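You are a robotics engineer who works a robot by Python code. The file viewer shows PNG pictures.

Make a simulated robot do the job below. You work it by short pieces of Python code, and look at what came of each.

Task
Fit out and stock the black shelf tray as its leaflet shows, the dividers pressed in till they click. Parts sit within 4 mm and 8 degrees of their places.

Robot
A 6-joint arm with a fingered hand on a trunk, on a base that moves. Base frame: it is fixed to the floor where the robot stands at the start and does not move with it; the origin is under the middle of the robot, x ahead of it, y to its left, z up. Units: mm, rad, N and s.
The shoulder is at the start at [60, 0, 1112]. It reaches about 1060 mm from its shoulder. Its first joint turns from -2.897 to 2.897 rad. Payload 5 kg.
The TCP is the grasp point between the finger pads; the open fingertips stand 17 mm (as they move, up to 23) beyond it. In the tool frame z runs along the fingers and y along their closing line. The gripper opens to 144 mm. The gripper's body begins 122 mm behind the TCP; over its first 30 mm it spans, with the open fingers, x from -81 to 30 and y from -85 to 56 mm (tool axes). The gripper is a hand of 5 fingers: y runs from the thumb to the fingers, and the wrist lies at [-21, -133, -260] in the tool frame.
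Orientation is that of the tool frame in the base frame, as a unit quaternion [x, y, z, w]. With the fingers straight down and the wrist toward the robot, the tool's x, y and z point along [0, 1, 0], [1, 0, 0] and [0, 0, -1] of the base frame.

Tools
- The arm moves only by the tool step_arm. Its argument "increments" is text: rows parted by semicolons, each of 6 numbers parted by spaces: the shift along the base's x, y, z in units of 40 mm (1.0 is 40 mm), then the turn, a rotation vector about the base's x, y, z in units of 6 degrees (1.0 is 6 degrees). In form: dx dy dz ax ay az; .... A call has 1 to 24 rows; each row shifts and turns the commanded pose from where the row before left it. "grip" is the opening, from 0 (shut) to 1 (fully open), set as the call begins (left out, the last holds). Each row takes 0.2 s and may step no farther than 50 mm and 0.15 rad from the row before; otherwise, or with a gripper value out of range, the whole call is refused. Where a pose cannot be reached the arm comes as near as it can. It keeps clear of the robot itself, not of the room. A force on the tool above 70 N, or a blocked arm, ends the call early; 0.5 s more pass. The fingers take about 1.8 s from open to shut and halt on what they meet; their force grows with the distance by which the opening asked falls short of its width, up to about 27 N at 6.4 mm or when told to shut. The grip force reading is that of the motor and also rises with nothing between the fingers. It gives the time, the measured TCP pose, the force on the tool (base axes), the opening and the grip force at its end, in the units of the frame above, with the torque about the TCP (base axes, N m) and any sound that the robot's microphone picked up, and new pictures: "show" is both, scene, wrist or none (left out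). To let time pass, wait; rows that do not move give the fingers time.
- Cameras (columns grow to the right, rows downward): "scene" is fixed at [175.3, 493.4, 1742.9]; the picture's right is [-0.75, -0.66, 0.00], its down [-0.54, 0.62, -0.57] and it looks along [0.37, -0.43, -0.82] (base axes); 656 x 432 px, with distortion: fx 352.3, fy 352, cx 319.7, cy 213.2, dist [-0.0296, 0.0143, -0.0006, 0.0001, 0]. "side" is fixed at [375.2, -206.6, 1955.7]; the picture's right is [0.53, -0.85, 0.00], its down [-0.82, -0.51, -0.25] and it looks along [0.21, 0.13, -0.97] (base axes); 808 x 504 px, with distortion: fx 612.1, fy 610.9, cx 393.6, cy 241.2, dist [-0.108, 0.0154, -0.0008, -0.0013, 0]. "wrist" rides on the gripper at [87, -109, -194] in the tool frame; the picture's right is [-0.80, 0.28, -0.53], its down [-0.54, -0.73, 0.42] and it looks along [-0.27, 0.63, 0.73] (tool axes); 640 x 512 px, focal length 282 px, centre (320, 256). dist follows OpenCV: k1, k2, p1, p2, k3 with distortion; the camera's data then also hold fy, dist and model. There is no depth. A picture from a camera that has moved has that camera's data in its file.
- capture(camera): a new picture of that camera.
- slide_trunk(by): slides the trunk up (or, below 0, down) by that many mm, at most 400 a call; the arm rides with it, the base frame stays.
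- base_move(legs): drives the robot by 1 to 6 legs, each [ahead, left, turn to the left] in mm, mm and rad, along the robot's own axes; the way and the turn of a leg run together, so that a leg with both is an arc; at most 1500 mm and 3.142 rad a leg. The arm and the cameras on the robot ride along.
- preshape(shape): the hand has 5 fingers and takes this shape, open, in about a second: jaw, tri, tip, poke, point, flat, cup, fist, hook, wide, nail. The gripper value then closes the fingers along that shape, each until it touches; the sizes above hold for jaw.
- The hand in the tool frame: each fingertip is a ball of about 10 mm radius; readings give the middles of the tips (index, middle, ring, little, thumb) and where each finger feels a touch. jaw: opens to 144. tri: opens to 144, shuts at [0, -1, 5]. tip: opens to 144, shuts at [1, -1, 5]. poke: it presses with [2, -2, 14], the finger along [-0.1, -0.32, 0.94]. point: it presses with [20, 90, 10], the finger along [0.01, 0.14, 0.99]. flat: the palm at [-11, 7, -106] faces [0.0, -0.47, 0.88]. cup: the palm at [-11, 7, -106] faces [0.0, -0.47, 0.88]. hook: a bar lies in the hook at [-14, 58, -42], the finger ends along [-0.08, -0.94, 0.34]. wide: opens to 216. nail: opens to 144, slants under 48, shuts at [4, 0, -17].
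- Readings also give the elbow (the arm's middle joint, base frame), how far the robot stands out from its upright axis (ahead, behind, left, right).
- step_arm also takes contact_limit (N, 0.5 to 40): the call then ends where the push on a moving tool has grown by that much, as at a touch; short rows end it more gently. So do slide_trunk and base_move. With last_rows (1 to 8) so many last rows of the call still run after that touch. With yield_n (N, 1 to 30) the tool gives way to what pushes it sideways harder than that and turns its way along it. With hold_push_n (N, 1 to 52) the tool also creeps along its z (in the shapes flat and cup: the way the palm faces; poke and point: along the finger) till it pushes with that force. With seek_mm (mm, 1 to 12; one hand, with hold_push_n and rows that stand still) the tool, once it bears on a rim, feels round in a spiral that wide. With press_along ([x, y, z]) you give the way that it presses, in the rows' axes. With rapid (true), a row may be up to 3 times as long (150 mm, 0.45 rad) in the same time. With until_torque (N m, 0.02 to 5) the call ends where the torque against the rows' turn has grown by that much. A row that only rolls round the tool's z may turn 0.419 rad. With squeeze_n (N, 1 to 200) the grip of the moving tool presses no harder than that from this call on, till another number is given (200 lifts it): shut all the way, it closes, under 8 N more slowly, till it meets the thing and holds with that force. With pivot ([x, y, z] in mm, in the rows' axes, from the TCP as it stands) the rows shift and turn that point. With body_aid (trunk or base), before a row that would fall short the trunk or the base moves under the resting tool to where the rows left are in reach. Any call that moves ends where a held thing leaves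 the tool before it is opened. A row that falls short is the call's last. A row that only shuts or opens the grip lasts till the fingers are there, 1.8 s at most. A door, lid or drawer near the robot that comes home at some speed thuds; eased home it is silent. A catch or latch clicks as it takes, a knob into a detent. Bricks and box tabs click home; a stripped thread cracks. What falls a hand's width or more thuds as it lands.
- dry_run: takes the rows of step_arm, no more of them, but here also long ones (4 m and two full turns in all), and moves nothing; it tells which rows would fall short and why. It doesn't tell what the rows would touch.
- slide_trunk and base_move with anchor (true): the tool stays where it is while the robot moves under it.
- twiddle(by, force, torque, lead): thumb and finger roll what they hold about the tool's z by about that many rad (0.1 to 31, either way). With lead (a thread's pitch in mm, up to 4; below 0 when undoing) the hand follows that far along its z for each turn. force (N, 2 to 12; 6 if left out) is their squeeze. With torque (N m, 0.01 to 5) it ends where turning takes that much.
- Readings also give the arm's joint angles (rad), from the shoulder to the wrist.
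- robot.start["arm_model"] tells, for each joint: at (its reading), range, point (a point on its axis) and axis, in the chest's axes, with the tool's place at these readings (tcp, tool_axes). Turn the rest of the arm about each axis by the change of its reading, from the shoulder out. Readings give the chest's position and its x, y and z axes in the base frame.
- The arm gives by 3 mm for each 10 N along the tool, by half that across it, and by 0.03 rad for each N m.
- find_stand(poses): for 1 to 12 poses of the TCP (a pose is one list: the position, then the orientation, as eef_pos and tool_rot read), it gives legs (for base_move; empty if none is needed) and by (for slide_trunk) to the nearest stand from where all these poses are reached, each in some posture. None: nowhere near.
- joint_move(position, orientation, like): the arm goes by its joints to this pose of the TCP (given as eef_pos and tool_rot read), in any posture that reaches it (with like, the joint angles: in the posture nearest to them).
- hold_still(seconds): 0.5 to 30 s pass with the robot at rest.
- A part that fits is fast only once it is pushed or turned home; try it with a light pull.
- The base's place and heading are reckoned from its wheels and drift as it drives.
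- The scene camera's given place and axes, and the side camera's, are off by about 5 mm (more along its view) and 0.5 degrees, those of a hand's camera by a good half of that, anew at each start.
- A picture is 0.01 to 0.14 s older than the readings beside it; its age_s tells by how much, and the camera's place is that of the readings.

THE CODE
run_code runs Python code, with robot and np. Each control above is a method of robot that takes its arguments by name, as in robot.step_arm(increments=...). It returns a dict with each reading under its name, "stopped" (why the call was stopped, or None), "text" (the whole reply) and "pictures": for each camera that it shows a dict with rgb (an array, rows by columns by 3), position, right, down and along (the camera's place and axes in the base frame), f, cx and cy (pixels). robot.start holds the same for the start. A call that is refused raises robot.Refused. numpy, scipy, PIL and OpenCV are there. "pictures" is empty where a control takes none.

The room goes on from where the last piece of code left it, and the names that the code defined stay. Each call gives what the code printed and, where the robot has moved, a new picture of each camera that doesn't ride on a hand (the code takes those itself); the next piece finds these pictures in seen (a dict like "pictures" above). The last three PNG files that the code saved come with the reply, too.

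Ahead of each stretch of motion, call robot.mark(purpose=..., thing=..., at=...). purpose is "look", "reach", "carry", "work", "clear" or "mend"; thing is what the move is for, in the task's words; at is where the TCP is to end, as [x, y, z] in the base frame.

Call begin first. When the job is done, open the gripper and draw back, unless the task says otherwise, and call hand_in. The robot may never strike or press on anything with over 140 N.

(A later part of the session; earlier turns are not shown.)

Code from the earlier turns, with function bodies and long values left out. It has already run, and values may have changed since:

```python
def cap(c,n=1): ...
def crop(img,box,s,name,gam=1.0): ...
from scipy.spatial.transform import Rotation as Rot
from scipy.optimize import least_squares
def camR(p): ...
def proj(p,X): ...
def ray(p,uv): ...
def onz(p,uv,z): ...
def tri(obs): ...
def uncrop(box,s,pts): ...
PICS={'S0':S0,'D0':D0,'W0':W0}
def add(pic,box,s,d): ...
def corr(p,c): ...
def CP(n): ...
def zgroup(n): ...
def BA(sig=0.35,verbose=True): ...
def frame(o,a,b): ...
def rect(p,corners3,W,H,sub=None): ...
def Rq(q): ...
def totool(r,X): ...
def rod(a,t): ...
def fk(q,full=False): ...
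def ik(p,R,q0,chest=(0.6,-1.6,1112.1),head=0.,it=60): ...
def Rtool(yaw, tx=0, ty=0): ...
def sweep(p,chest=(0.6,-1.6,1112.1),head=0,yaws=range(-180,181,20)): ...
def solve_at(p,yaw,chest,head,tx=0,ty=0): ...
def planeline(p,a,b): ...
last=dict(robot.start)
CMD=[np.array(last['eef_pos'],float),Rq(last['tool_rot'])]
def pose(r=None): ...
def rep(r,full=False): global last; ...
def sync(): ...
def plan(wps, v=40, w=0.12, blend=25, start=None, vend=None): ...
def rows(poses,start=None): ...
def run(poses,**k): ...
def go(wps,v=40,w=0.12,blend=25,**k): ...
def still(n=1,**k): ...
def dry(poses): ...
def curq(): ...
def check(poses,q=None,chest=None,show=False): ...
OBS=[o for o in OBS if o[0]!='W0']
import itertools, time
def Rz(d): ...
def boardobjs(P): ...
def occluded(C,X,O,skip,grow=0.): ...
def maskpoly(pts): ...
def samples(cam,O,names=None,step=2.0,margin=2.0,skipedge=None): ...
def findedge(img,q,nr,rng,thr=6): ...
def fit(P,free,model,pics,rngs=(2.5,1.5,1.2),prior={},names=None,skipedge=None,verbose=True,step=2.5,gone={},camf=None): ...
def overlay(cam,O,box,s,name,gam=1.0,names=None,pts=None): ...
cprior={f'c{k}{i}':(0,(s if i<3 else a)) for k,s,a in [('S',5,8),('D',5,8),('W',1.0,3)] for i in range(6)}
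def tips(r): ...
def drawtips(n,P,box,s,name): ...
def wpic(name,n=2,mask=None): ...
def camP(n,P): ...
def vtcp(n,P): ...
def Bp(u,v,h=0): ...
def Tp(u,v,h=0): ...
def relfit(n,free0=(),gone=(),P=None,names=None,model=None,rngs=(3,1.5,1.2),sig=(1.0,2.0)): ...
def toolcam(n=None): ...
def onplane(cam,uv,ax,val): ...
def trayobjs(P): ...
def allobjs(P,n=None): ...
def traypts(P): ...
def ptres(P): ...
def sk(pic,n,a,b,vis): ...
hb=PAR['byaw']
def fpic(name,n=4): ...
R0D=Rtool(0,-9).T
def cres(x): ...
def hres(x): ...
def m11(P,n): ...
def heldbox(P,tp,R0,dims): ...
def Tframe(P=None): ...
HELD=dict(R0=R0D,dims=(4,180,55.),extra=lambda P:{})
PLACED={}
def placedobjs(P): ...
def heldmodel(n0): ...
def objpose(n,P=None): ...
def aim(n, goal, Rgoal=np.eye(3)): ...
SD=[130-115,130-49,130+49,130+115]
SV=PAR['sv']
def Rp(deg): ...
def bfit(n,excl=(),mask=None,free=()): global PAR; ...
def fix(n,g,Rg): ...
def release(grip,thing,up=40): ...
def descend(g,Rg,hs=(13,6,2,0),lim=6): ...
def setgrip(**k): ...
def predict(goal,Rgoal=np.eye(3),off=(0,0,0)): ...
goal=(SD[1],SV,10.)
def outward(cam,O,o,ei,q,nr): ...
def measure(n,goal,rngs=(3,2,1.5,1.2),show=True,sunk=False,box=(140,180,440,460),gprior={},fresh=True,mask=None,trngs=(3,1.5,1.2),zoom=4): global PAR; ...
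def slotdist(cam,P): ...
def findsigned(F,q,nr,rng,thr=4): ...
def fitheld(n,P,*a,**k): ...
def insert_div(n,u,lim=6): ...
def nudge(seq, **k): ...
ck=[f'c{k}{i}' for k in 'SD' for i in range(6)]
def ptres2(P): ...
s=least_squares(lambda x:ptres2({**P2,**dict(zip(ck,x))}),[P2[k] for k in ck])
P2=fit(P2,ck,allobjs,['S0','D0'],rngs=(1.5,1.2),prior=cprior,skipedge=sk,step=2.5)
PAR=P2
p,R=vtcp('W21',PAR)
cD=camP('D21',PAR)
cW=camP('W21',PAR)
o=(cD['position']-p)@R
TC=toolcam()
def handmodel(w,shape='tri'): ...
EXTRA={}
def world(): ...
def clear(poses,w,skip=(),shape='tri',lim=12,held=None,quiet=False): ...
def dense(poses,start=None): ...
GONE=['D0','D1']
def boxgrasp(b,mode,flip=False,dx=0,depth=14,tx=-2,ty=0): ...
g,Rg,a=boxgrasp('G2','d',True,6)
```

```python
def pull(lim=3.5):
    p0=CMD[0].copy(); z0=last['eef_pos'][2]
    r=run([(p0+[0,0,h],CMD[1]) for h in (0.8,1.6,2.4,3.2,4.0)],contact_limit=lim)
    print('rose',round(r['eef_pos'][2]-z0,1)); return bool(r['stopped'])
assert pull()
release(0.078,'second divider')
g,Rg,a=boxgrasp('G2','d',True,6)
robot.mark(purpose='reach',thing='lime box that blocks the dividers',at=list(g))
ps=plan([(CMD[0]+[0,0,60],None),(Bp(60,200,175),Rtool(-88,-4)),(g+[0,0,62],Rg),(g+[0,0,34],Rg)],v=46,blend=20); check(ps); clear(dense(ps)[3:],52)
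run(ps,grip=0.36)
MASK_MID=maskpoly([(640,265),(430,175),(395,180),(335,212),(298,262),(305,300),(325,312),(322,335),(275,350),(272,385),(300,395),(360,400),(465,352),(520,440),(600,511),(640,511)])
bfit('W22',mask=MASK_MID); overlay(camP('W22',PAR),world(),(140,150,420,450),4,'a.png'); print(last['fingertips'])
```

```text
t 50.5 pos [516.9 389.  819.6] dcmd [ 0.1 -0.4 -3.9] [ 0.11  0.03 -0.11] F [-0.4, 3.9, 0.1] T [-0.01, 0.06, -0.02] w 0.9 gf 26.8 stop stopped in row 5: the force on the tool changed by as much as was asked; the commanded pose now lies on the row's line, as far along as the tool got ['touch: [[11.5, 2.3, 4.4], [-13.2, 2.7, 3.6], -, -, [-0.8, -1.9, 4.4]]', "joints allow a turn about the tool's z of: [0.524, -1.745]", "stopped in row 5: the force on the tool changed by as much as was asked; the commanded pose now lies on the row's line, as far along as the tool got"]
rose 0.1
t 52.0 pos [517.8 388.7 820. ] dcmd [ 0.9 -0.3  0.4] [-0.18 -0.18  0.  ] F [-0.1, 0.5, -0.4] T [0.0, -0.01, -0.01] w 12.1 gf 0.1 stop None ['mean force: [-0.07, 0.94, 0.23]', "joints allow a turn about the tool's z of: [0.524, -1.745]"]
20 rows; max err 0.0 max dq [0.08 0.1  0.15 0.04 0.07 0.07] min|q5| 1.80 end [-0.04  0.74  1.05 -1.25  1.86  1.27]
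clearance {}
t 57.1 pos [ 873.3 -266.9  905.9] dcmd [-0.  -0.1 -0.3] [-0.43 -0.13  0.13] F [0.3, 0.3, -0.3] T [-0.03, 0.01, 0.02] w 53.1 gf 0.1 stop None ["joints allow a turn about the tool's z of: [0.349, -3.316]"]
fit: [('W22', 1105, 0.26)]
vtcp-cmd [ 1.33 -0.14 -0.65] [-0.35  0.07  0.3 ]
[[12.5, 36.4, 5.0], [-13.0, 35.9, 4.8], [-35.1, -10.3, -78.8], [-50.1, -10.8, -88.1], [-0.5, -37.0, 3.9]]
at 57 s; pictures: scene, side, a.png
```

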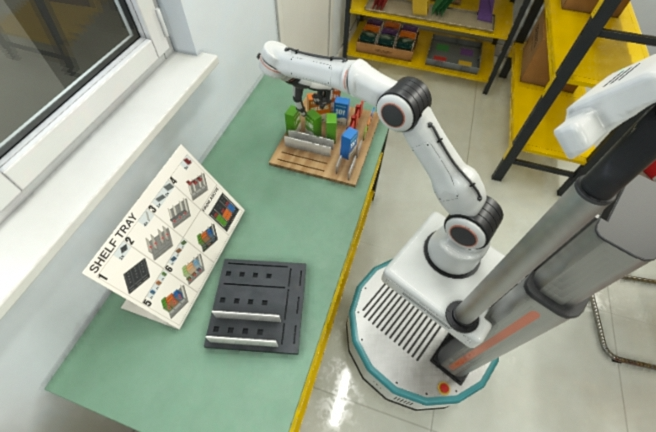

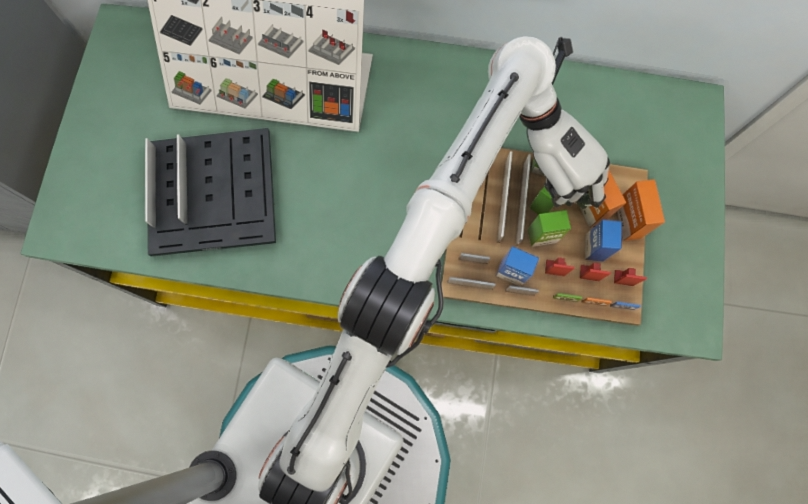

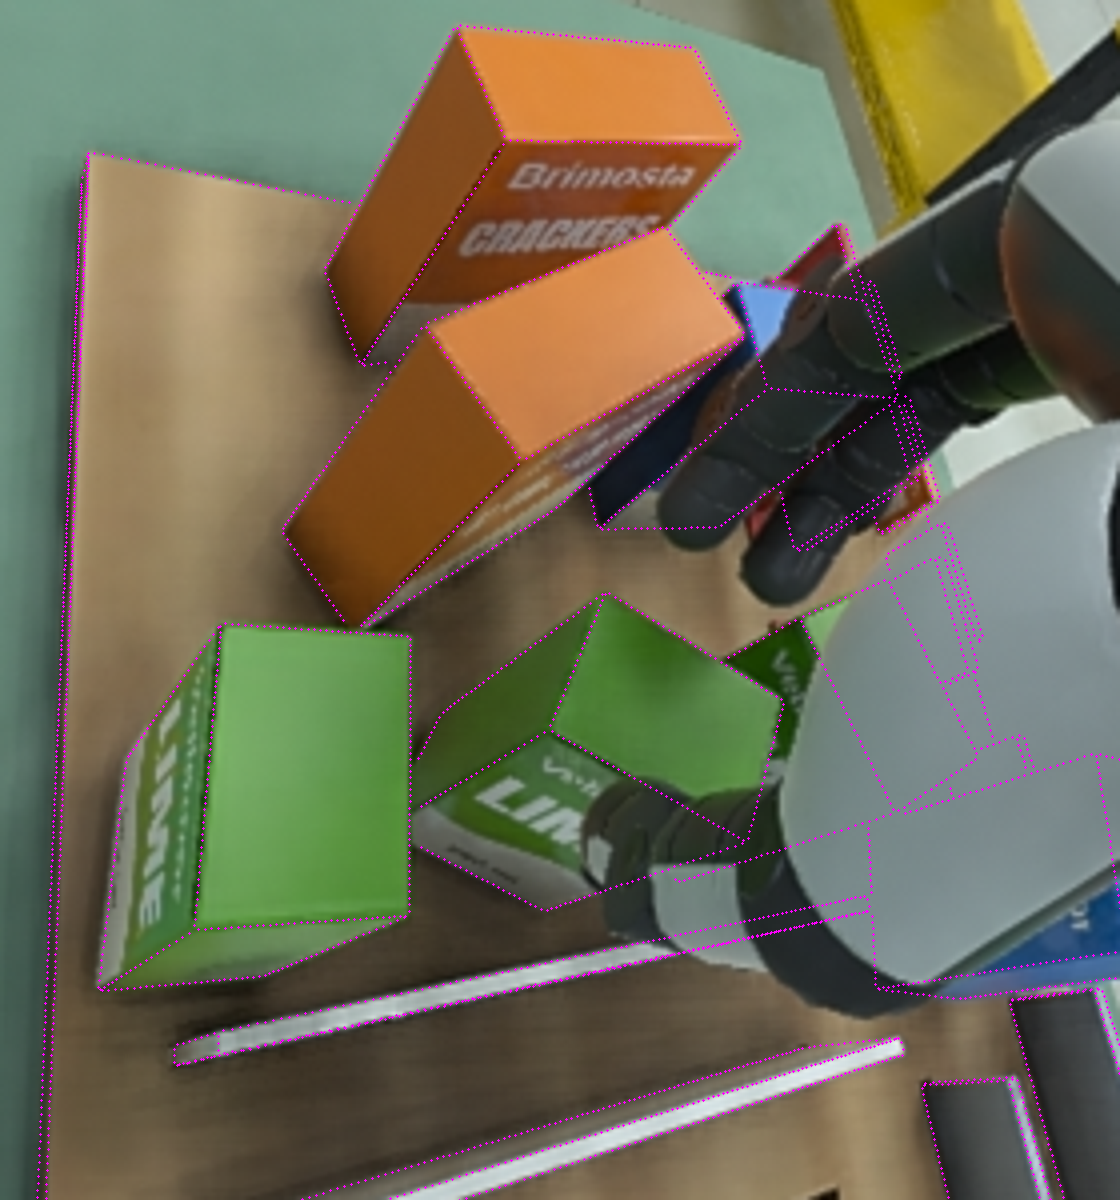

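```python
g1,R1=fix('W22',g,Rg)
descend(g1,R1,hs=(22,11,4,0),lim=5)
r=still(1,grip=0.0,squeeze_n=16); print(r['fingertips'])
def intool(b,g,Rg):
    c,R,h=world()[b]; return (c-g)@Rg,Rg.T@R,h
hbx=intool('G2',g,Rg); ZT=PAR['bz']-15.7
Rp_=Rtool(-45,-2); cpark=Bp(-95,45); cpark[2]=ZT+hbx[2][2]
gp=cpark-Rp_@hbx[0]
GONE.append('G2')
ps=plan([(g1+[0,0,85],None),(Bp(40,205,180),Rtool(-80,-2)),(gp+[0,0,70],Rp_),(gp+[0,0,8],Rp_)],v=42,blend=18); check(ps); clear(dense(ps)[2:],36,held=hbx)
```

```text
t 58.8 pos [ 873.1 -265.9  872.7] dcmd [ 1.1  0.8 -0.2] [-0.56 -0.19  0.19] F [-0.2, 0.6, -0.6] T [0.03, 0.0, 0.01] w 53.1 gf 0.1 stop None ["joints allow a turn about the tool's z of: [0.524, -1.396]"]
t 60.1 pos [ 873.1 -266.   873.1] dcmd [1.1 0.7 0.2] [-0.45 -0.2   0.08] F [0.9, -0.3, 0.2] T [0.01, -0.01, -0.01] w 37.3 gf 14.6 stop None ['mean force: [-0.09, 0.06, 0.2]', 'touch: [[12.8, 18.3, 5.7], [-13.1, 19.1, 4.6], -, -, [-0.3, -20.0, 4.8]]', "joints allow a turn about the tool's z of: [0.524, -1.396]"]
[[12.2, 27.7, 5.0], [-13.5, 27.8, 6.5], [-35.1, -10.3, -78.8], [-50.1, -10.8, -88.1], [0.1, -29.9, 4.7]]
14 rows; max err 0.0 max dq [0.06 0.12 0.17 0.05 0.11 0.1 ] min|q5| 1.11 end [-0.53 -0.18  2.37 -1.15  1.11  1.53]
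clearance {'G3': (9.1, 'middle0', 0)}
at 60 s; pictures: scene, side
```

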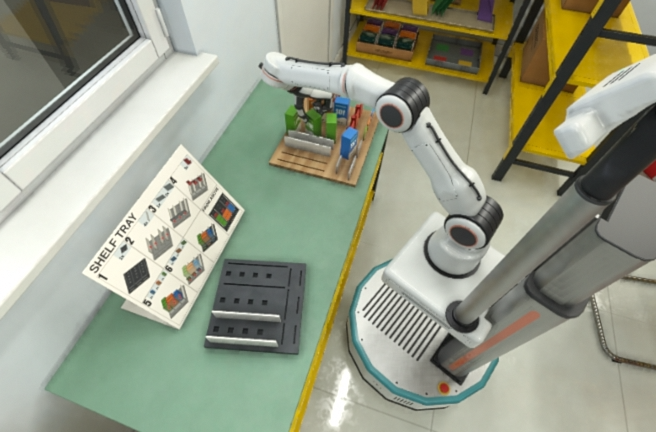

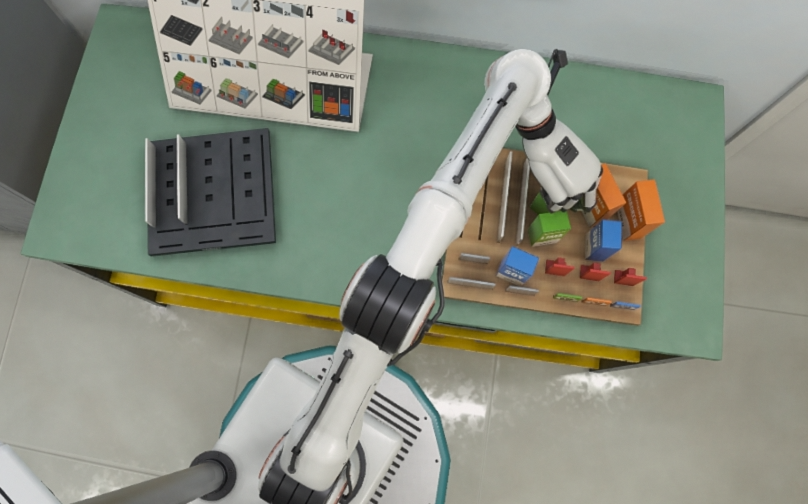

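```python
robot.mark(purpose='carry',thing='lime box, set aside to free the dividers',at=list(gp))
r=run(ps); print(r['fingertips'])
def holdinit(hbx,feat):
    c,R,h=hbx; HELD.clear(); HELD.update(R0=R,dims=tuple(2*h),feat=feat)
    t=R.T@c+[0,0,h[2]]; setgrip(gu=t[0],gv=t[1],gz=t[2],gru=0.,grv=0.,grz=0.)
holdinit(hbx,'green')
wpic('W23',3,MASK_MID)
overlay(camP('W23',PAR),{'held':heldbox(PAR,vtcp('W23',PAR),HELD['R0'],HELD['dims'])},(180,200,420,420),5,'a.png')
```

```text
t 64.0 pos [603.1 -72.8 864.8] dcmd [ 1.  -1.8  0.3] [ 0.16 -0.34  0.29] F [-0.2, 0.0, -2.2] T [0.01, 0.0, 0.01] w 34.5 gf 16.3 stop None ['touch: [[11.5, 18.1, 4.9], [-12.8, 19.2, 4.2], -, -, [-0.7, -18.8, 4.8]]', "joints allow a turn about the tool's z of: [2.793, -0.698]"]
[[11.6, 26.2, 4.8], [-12.9, 25.9, 4.7], [-34.2, -6.4, -92.9], [-52.6, -7.8, -99.2], [0.6, -27.6, 4.3]]
at 64 s; pictures: scene, side, a.png
```

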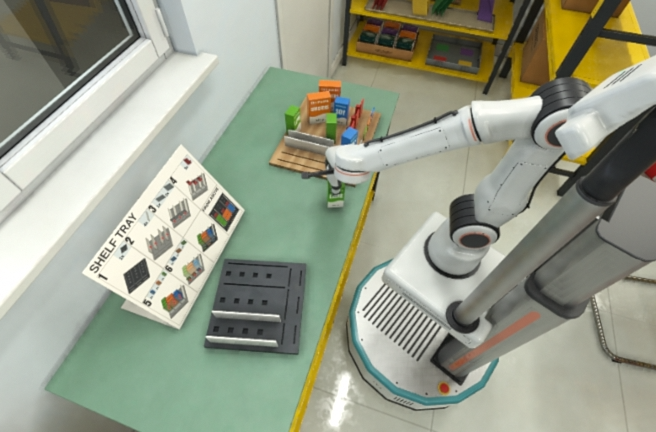

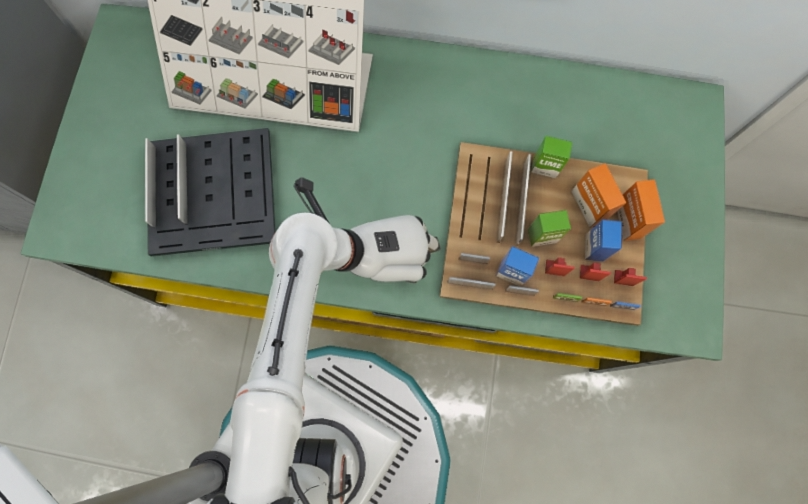

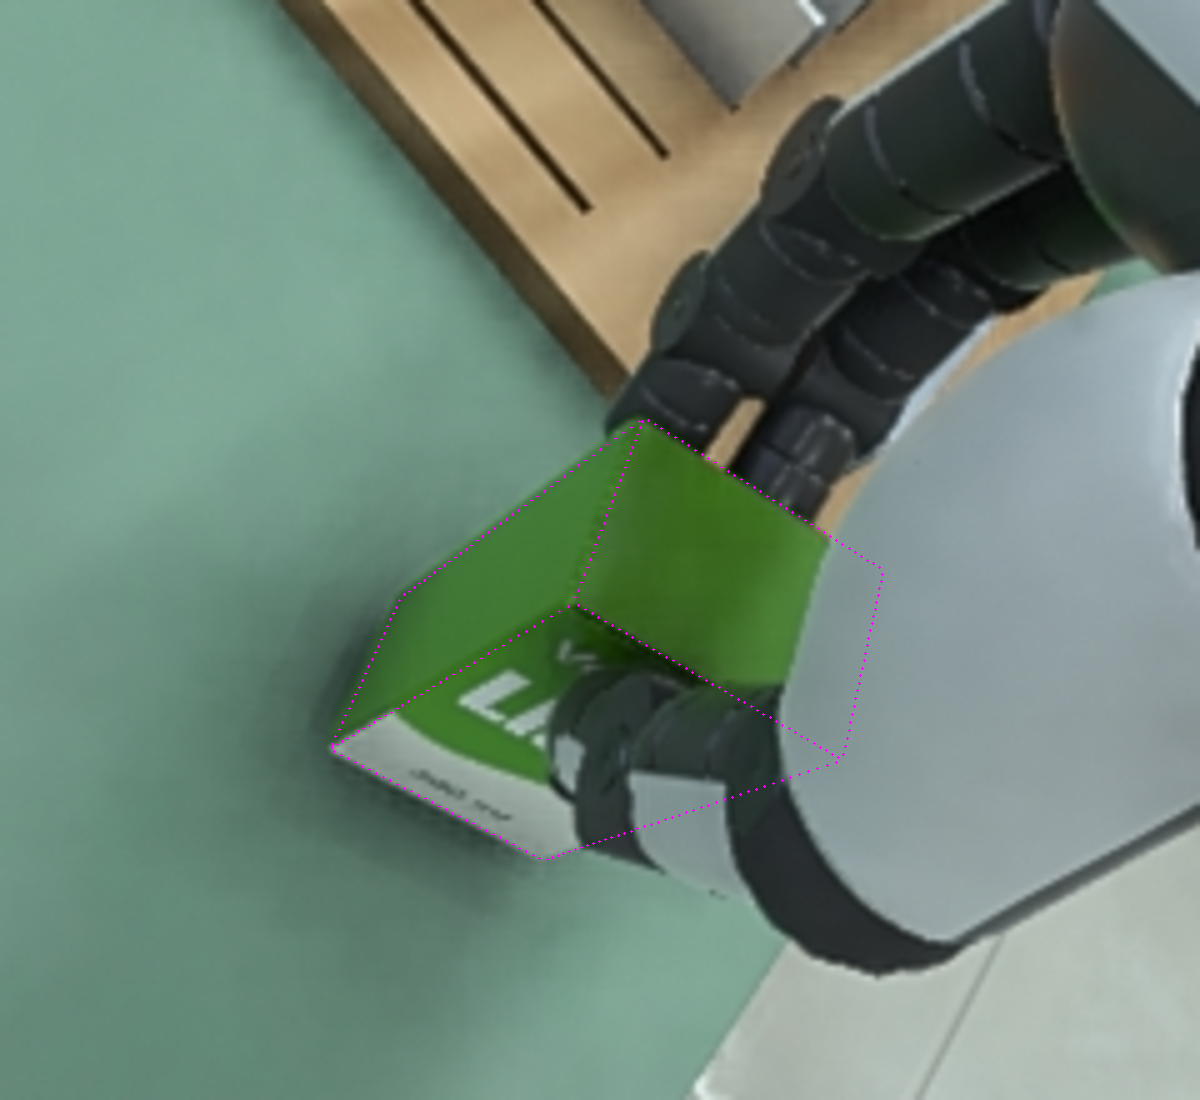

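```python
p0=CMD[0].copy()
r=run([(p0-[0,0,h],CMD[1]) for h in (4,7,9,11,13)],contact_limit=3)
print(pose()[0]-gp)
release(0.36,'lime box')
EXTRA['G2']=(cpark,Rp_@hbx[1],hbx[2])
go([(CMD[0]+[0,0,36],None)],v=25)
g=Bp(101-1.2,215,PAR['Dh']-3.3); Rg=Rtool(hb,-9)
robot.mark(purpose='reach',thing='third divider',at=list(g))
ps=plan([(Bp(-40,130,135),Rtool(-53,-5)),(g+[0,0,60],Rg),(g+[0,0,24],Rg)],v=44,blend=20); check(ps); clear(dense(ps),30)
run(ps,grip=0.078); bfit('W24'); crop(PICS['W24']['rgb'],(140,200,420,450),4,'a.png')
```

```text
t 65.3 pos [603.  -71.2 855.7] dcmd [ 0.9 -0.2  4.2] [ 0.16 -0.34  0.29] F [0.9, -0.5, -1.3] T [0.03, 0.02, -0.02] w 34.5 gf 16.1 stop stopped in row 4: the force on the tool changed by as much as was asked; the commanded pose now lies on the row's line, as far along as the tool got ['touch: [[12.2, 18.4, 4.9], [-13.1, 18.7, 5.7], -, -, [-0.8, -19.2, 4.6]]', "joints allow a turn about the tool's z of: [2.793, -0.698]", "stopped in row 4: the force on the tool changed by as much as was asked; the commanded pose now lies on the row's line, as far along as the tool got"]
[ 0.94 -0.18 -0.84]
t 66.8 pos [602.9 -71.2 855.9] dcmd [-0.1  0.   0.2] [-0.15  0.06 -0.  ] F [0.2, 0.3, 0.8] T [0.01, -0.01, -0.03] w 51.0 gf 0.0 stop None ['mean force: [0.27, -0.25, -0.15]', "joints allow a turn about the tool's z of: [2.793, -0.698]"]
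t 67.9 pos [602.3 -68.9 894.8] dcmd [-0.7  2.3  3.1] [-0.04  0.1  -0.11] F [0.8, 0.0, 0.1] T [-0.02, 0.06, 0.0] w 51.3 gf 0.0 stop None ["joints allow a turn about the tool's z of: [2.793, -0.698]"]
9 rows; max err 0.0 max dq [0.06 0.1  0.11 0.02 0.03 0.05] min|q5| 1.17 end [-0.21  0.46  1.7  -1.29  1.23  1.57]
clearance {}
t 70.8 pos [ 830.9 -188.5  841.8] dcmd [ 1.   0.3 -0.8] [-0.25  0.01 -0.01] F [0.9, -0.1, -0.3] T [0.03, 0.0, 0.01] w 10.7 gf 0.0 stop None ["joints allow a turn about the tool's z of: [1.745, -1.047]"]
fit: [('W24', 675, 0.53)]
vtcp-cmd [0.59 1.87 2.88] [ 0.38 -0.46  0.5 ]
at 71 s; pictures: scene, side, a.png
```

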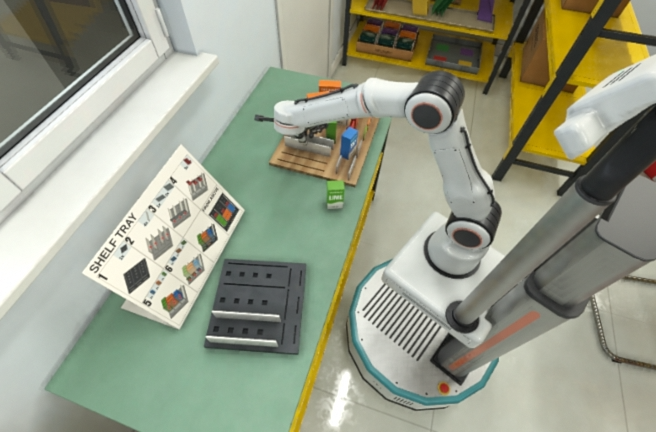

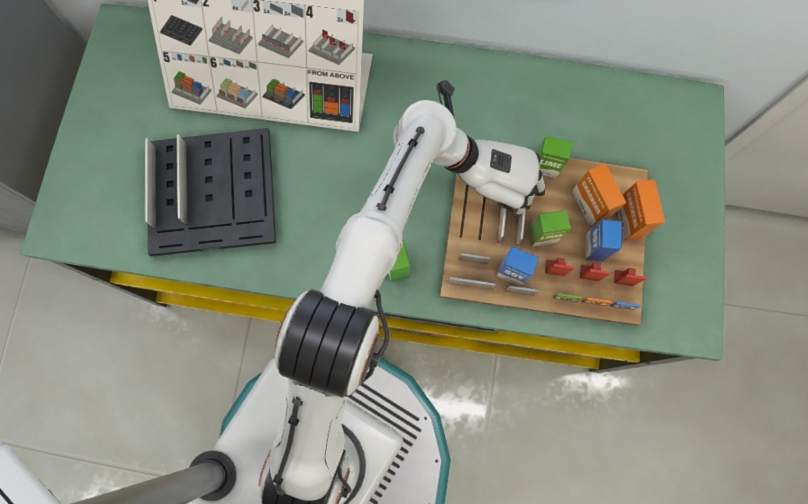

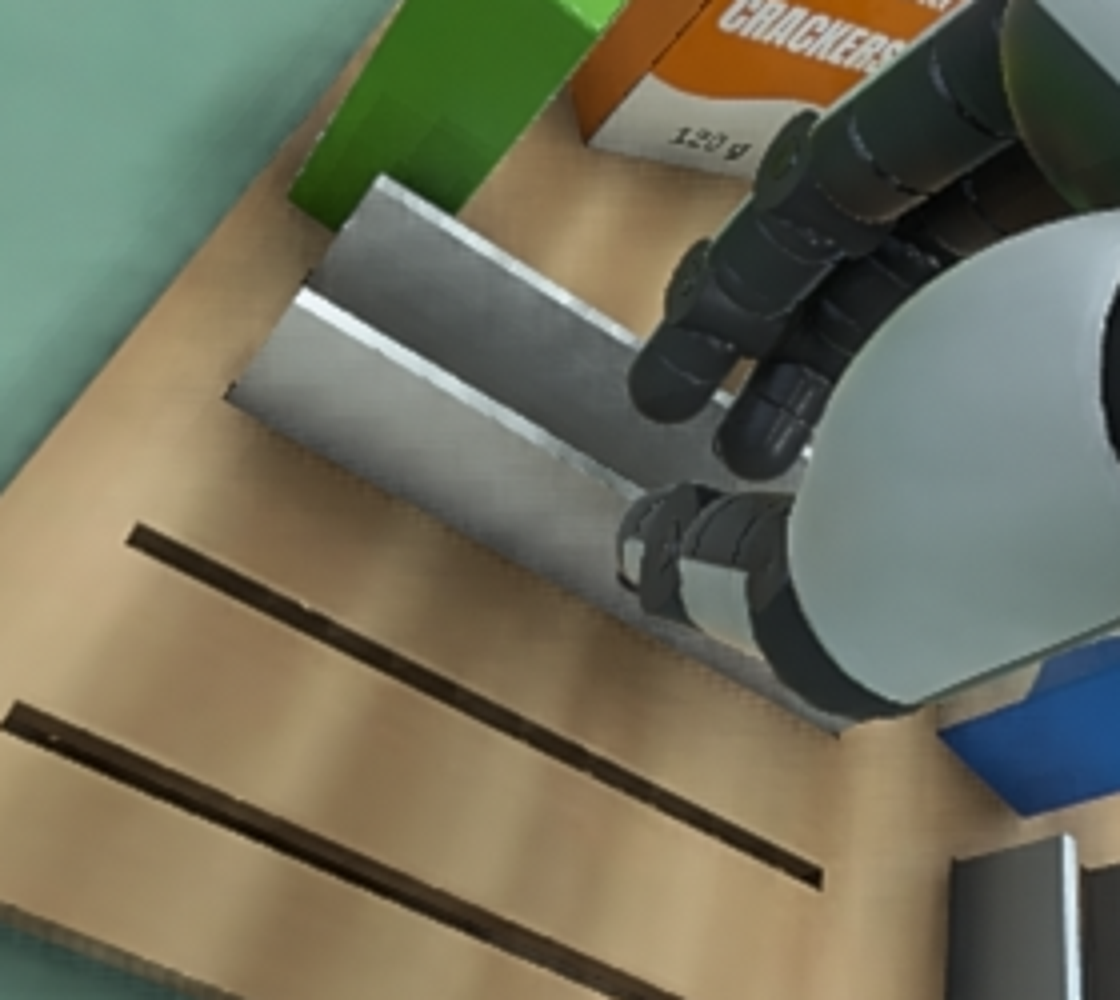

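```python
overlay(camP('W24',PAR),world(),(100,100,440,480),4,'a.png')
for k in range(6): PAR[f'eW24_{k}']=0.
overlay(camP('W24',PAR),world(),(100,100,440,480),4,'b.png')
```

```text
at 71 s; pictures: a.png, b.png
```

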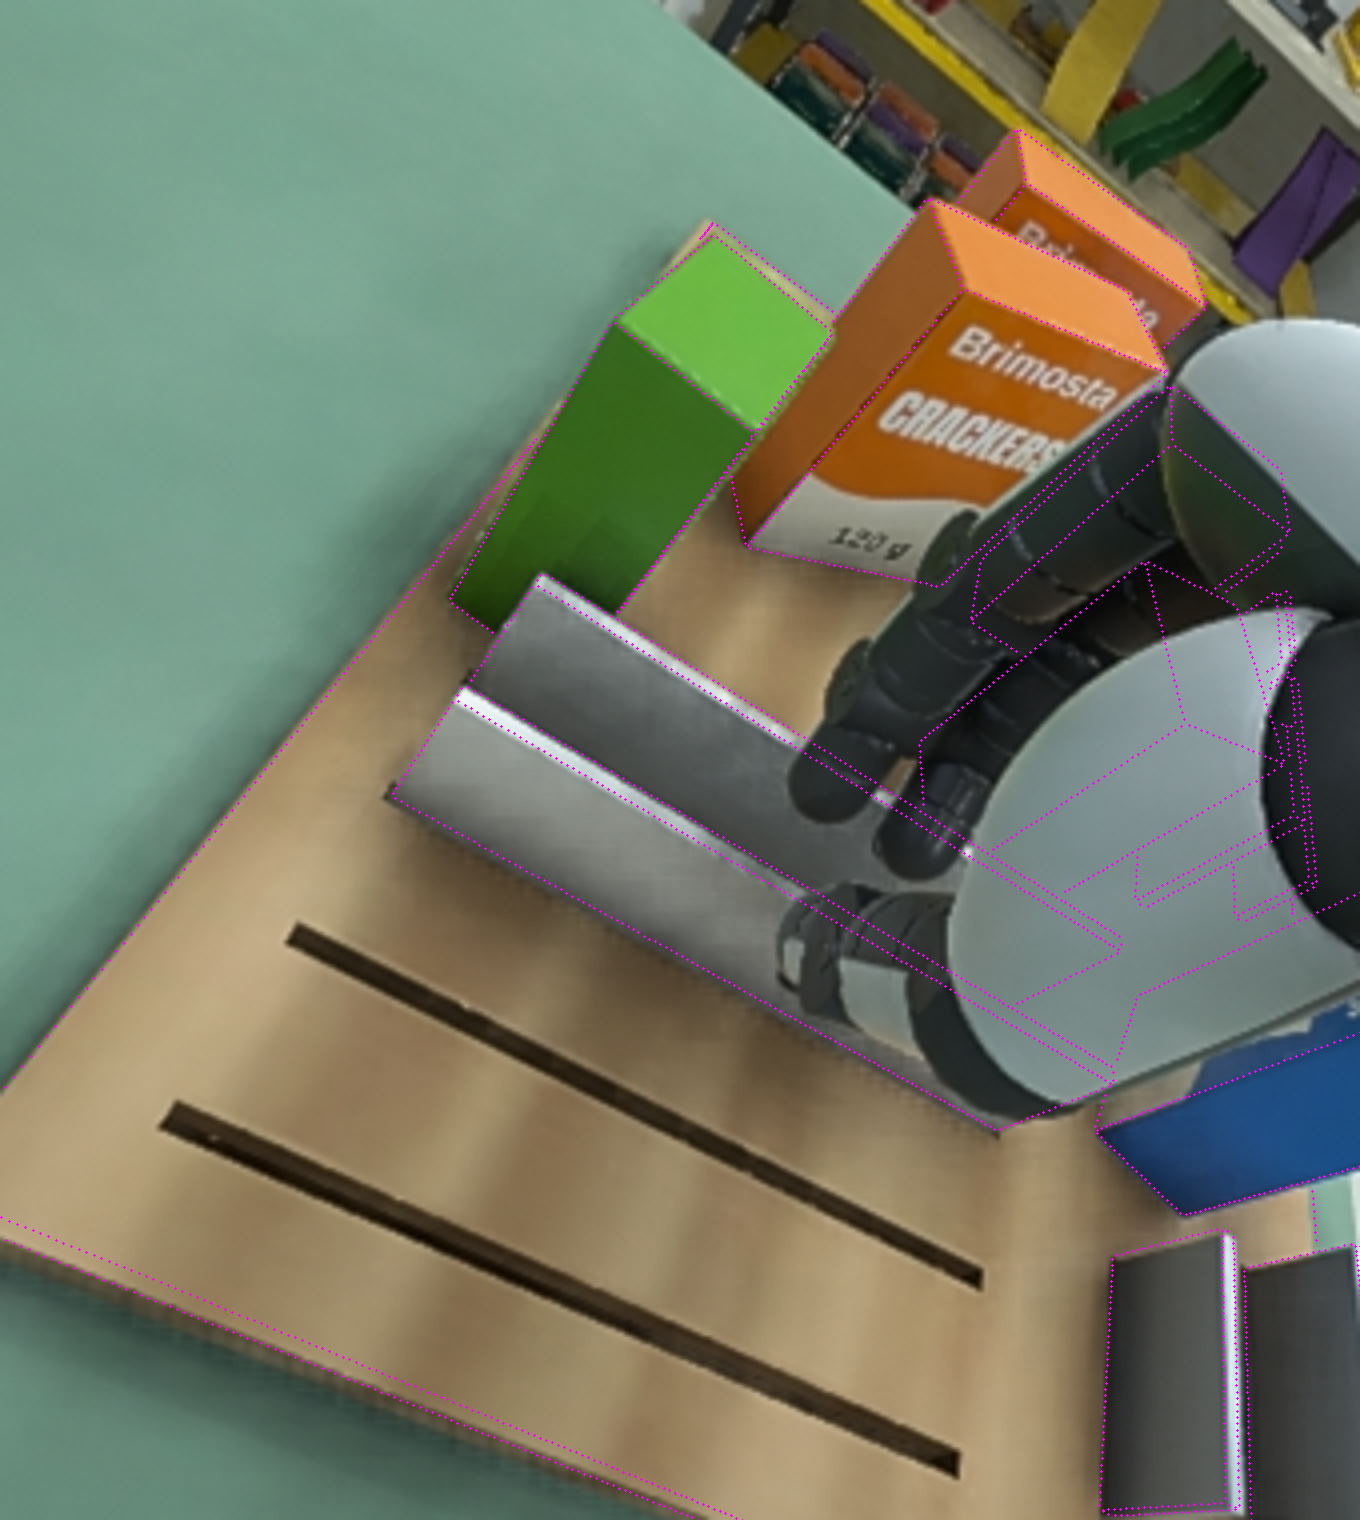

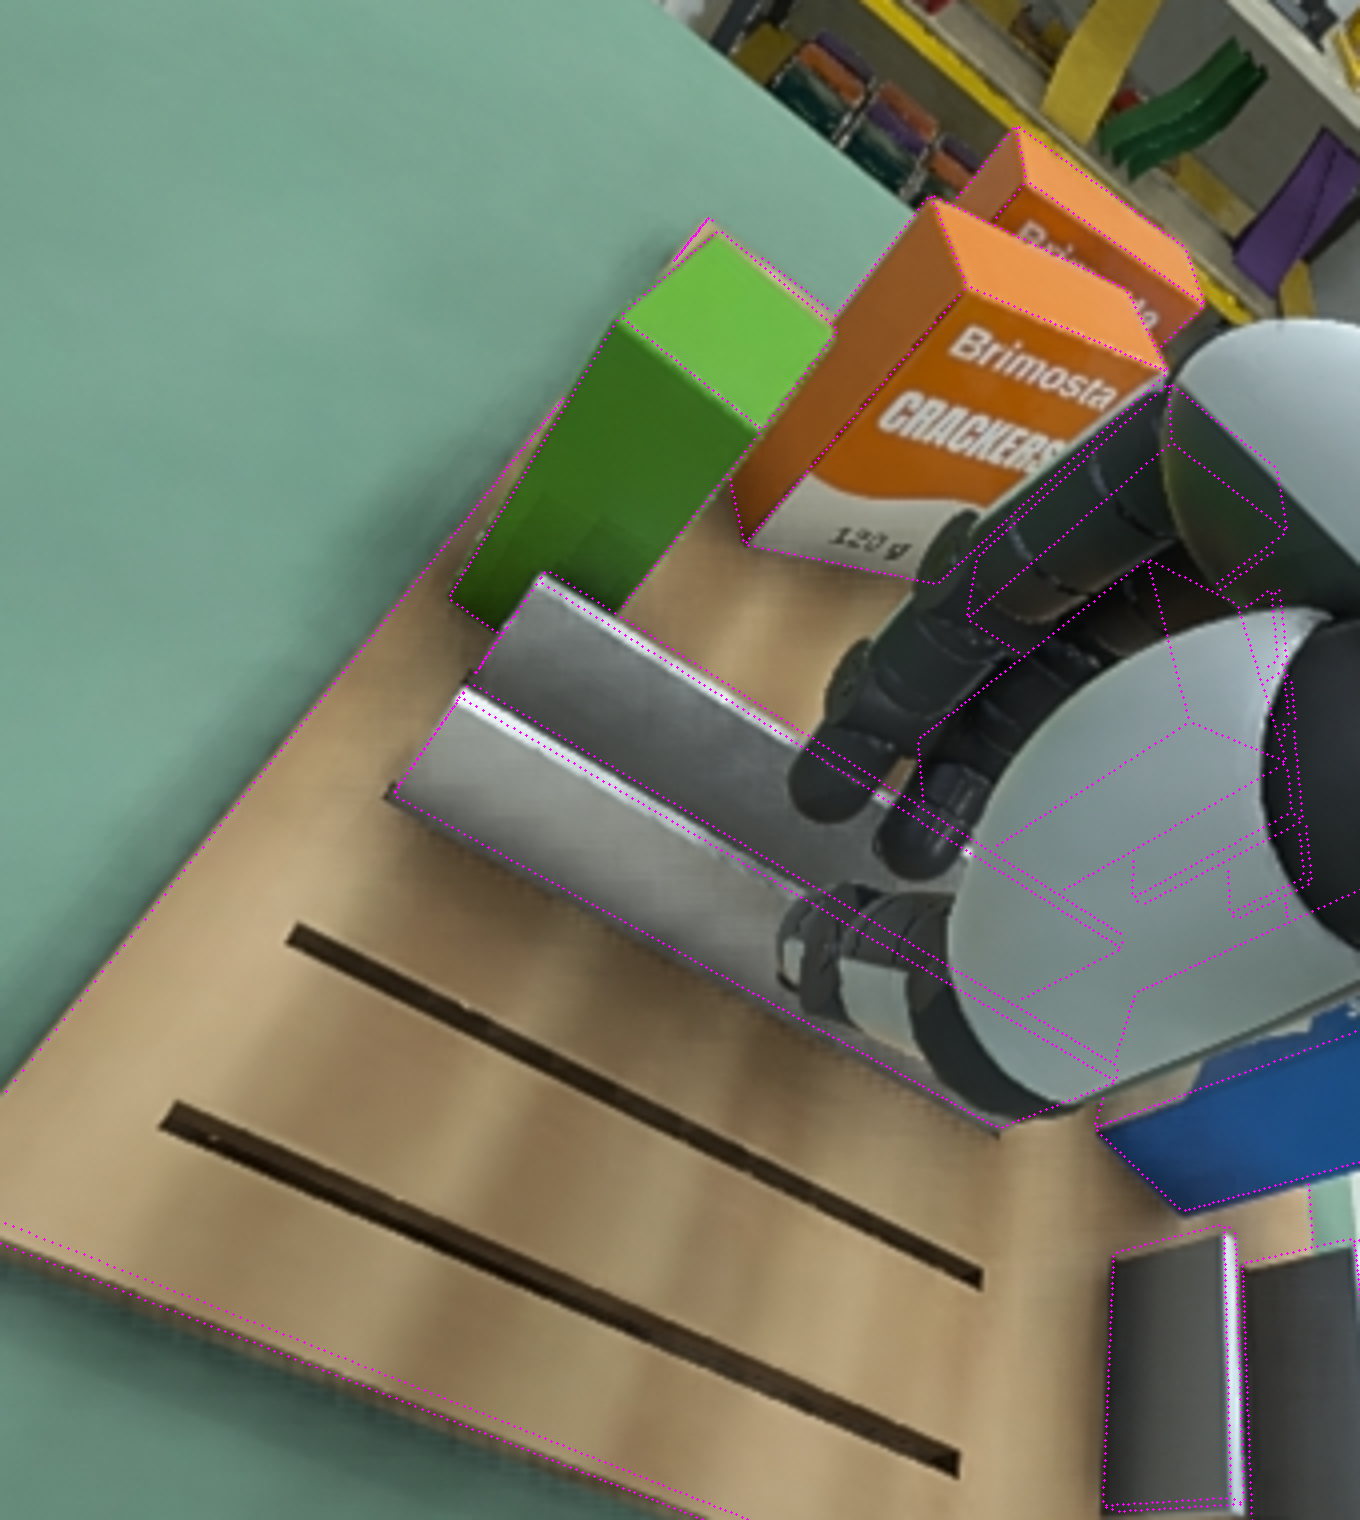

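```python
_sk0=sk
def sk(pic,n,a,b,vis):
    if n=='board' and a[2]==-1 and b[2]==-1: return True
    return _sk0(pic,n,a,b,vis)
def bfit(n,excl=(),mask=None,free=(),fresh=True,rngs=(4,3,2,1.5,1.2)):
    global PAR
    if fresh: wpic(n,2,mask)
    nm=[k for k in boardobjs(PAR) if k not in GONE and k not in excl and k!='tray']
    PAR=relfit(n,free0=free,gone=tuple(GONE),names=nm,rngs=rngs); p,R=vtcp(n,PAR)
    print('vtcp-cmd',p-CMD[0],np.degrees(Rot.from_matrix(R@CMD[1].T).as_rotvec()),'reading-cmd',pose()[0]-CMD[0]); return p,R
bfit('W24',fresh=False); overlay(camP('W24',PAR),world(),(100,100,440,480),3,'a.png')
```

```text
fit: [('W24', 709, 0.18)]
vtcp-cmd [1.83 0.34 1.13] [-0.18  0.07  0.04] reading-cmd [ 0.96  0.35 -0.84]
at 71 s; pictures: a.png
```

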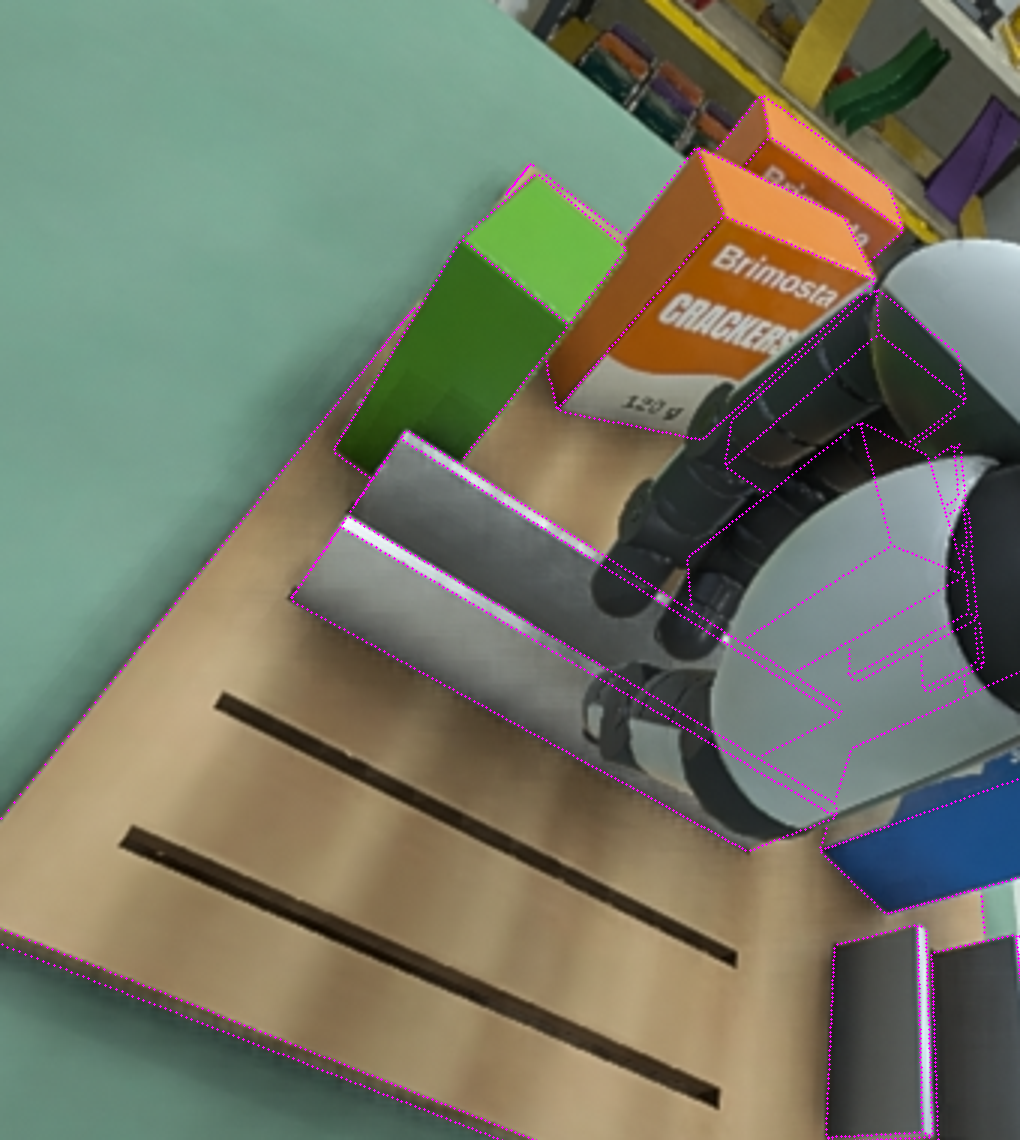

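```python
def take_div(n,g,Rg,name,u,gv=0.,thing=''):
    global goal
    g1,R1=fix(n,g,Rg); descend(g1+[0,0,0.4],R1)
    r=still(1,grip=0.0,squeeze_n=200); assert r['grip_force']>15
    GONE.append(name); HELD.clear(); HELD.update(R0=R0D,dims=(4,180,55.))
    setgrip(gu=0.7,gv=gv,gz=4.,gru=1.0,grv=-3.4,grz=-0.8)
    goal=(u,SV,20.); hp_,hR=predict(goal,Rp(-1.5),off=(-0.3,-0.3,1.0))
    robot.mark(purpose='carry',thing=thing,at=list(hp_-[0,0,30]))
    p0=CMD[0].copy(); ps=[(p0+[0,0,h],CMD[1]) for h in (4,11)]+plan([(p0+[0,0,55],None),(hp_+[0,0,20],hR),(hp_,hR)],v=46,blend=20,start=(p0+[0,0,11],CMD[1]))
    check(ps); c=clear(dense(ps)[12:],2,held=heldbox(PAR,(np.zeros(3),np.eye(3)),R0D,HELD['dims'])); assert c>3
    run(ps)
take_div('W24',g,Rg,'D2',SD[2],thing='third divider')
measure('W25',goal,rngs=(5,4,3,2,1.5,1.2),box=(180,230,410,400),zoom=5);
```

```text
t 72.2 pos [ 828.5 -188.5  820.2] dcmd [0.4 0.7 2.3] [-0.43  0.07  0.03] F [1.1, 0.1, -0.4] T [-0.01, 0.0, 0.0] w 10.7 gf 0.0 stop None ["joints allow a turn about the tool's z of: [2.618, -1.047]"]
t 73.1 pos [ 828.5 -188.3  819.8] dcmd [0.4 0.9 1.9] [-0.43  0.07  0.03] F [-0.1, 0.2, -0.2] T [0.02, 0.0, -0.01] w 1.1 gf 26.8 stop None ['mean force: [-0.24, 0.22, 0.33]', 'touch: [[11.7, 3.3, 3.8], [-13.2, 3.7, 4.6], -, -, [0.2, -2.0, 5.1]]', "joints allow a turn about the tool's z of: [2.618, -1.047]"]
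17 rows; max err 0.0 max dq [0.08 0.06 0.1  0.02 0.07 0.06] min|q5| 1.20 end [-1.14  0.67  1.32 -1.25  1.92  1.54]
clearance {}
t 77.2 pos [578.9 314.  851.5] dcmd [1.2 2.4 2.8] [-0.05 -0.2  -0.25] F [0.7, -0.7, -0.7] T [0.0, 0.04, -0.01] w 0.6 gf 26.7 stop None ['touch: [[11.5, 3.4, 4.4], [-11.3, 2.6, 3.7], -, -, [-0.2, -1.4, 4.8]]', "joints allow a turn about the tool's z of: [0.698, -1.571]"]
fit: [('W25', 884, 0.17)]
held (339, 0.08, 0.98) grip [0.92, 1.76, 3.12, 0.97, -1.65, -0.23] | bottom off [-1.4   2.31 21.05] rot [-1.83  1.4   0.05] | vtcp-cmd [0.3  0.4  2.99]
at 77 s; pictures: scene, side, a.png
```

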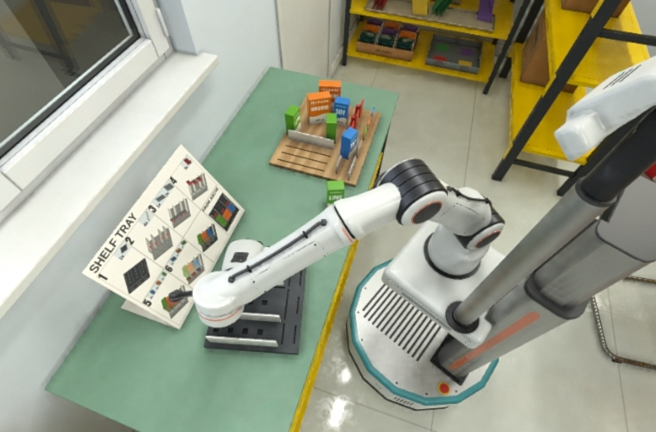

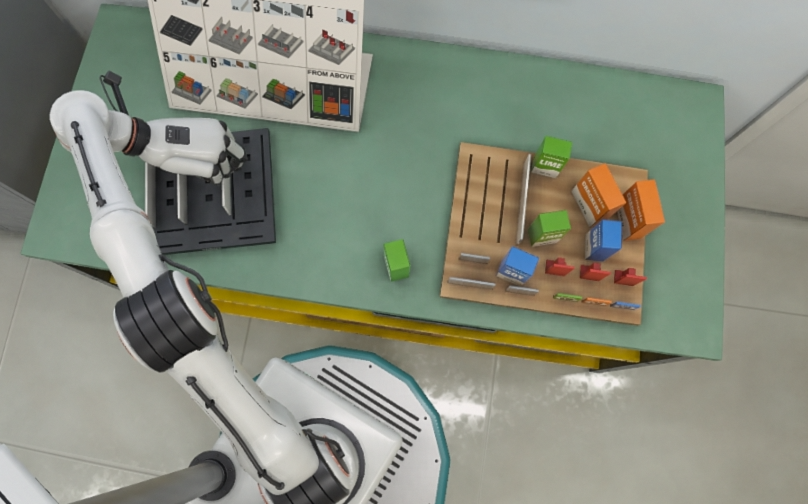

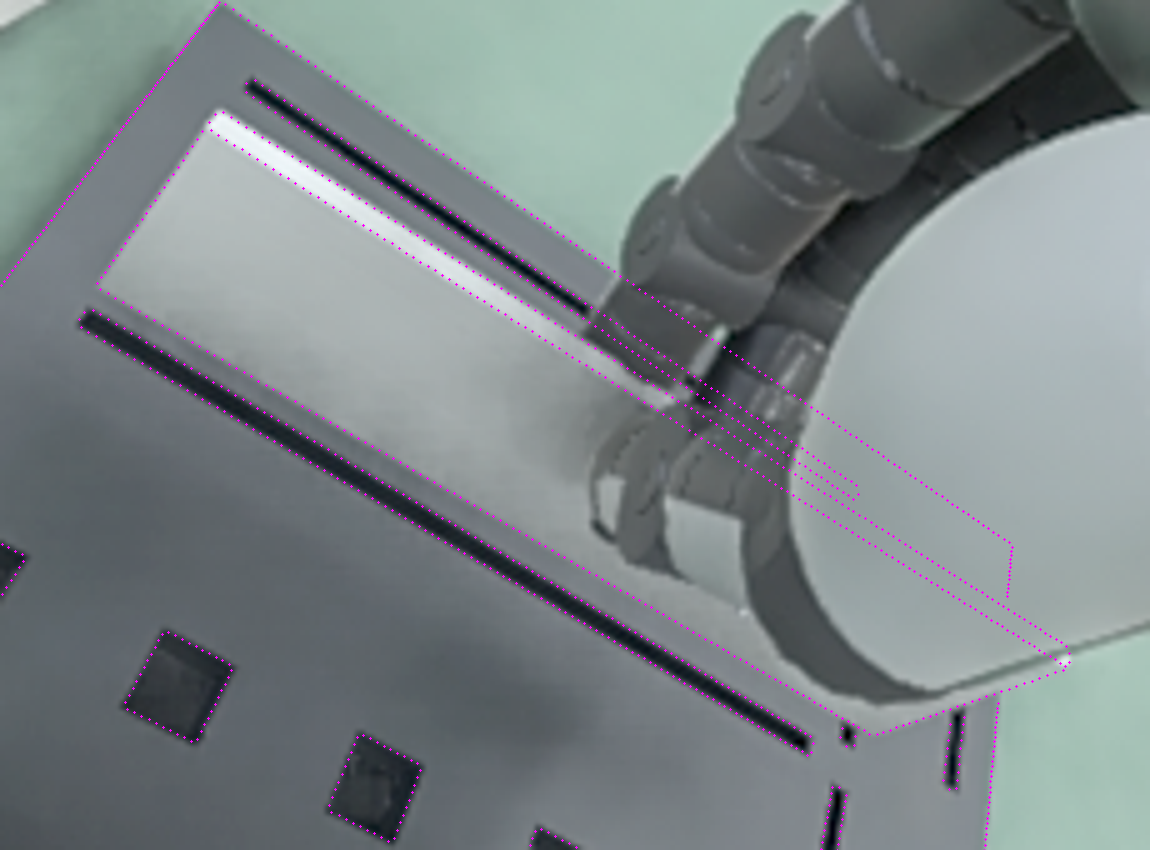

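```python
run([aim('W25',(SD[2],SV,h),Rp(-1.5)) for h in (14,7,4.5,4.5)])
b,R=measure('W26',goal,box=(180,230,410,400),zoom=5);
```

```text
t 78.2 pos [575.3 311.8 834.2] dcmd [-0.4  1.8  2.1] [-0.33  0.14 -0.16] F [0.0, -0.6, 0.9] T [0.03, -0.03, -0.05] w 1.0 gf 26.8 stop None ['touch: [[11.7, 2.8, 4.7], [-11.9, 2.6, 4.3], -, -, [-0.2, -0.9, 4.9]]', "joints allow a turn about the tool's z of: [0.873, -1.571]"]
fit: [('W26', 819, 0.21)]
held (322, 0.07, 0.97) grip [1.46, 1.65, 2.38, 0.47, -1.38, -0.89] | bottom off [-0.05 -1.53  3.25] rot [-2.42  0.4  -0.66] | vtcp-cmd [-0.23  0.21  2.47]
at 78 s; pictures: scene, side, a.png
```

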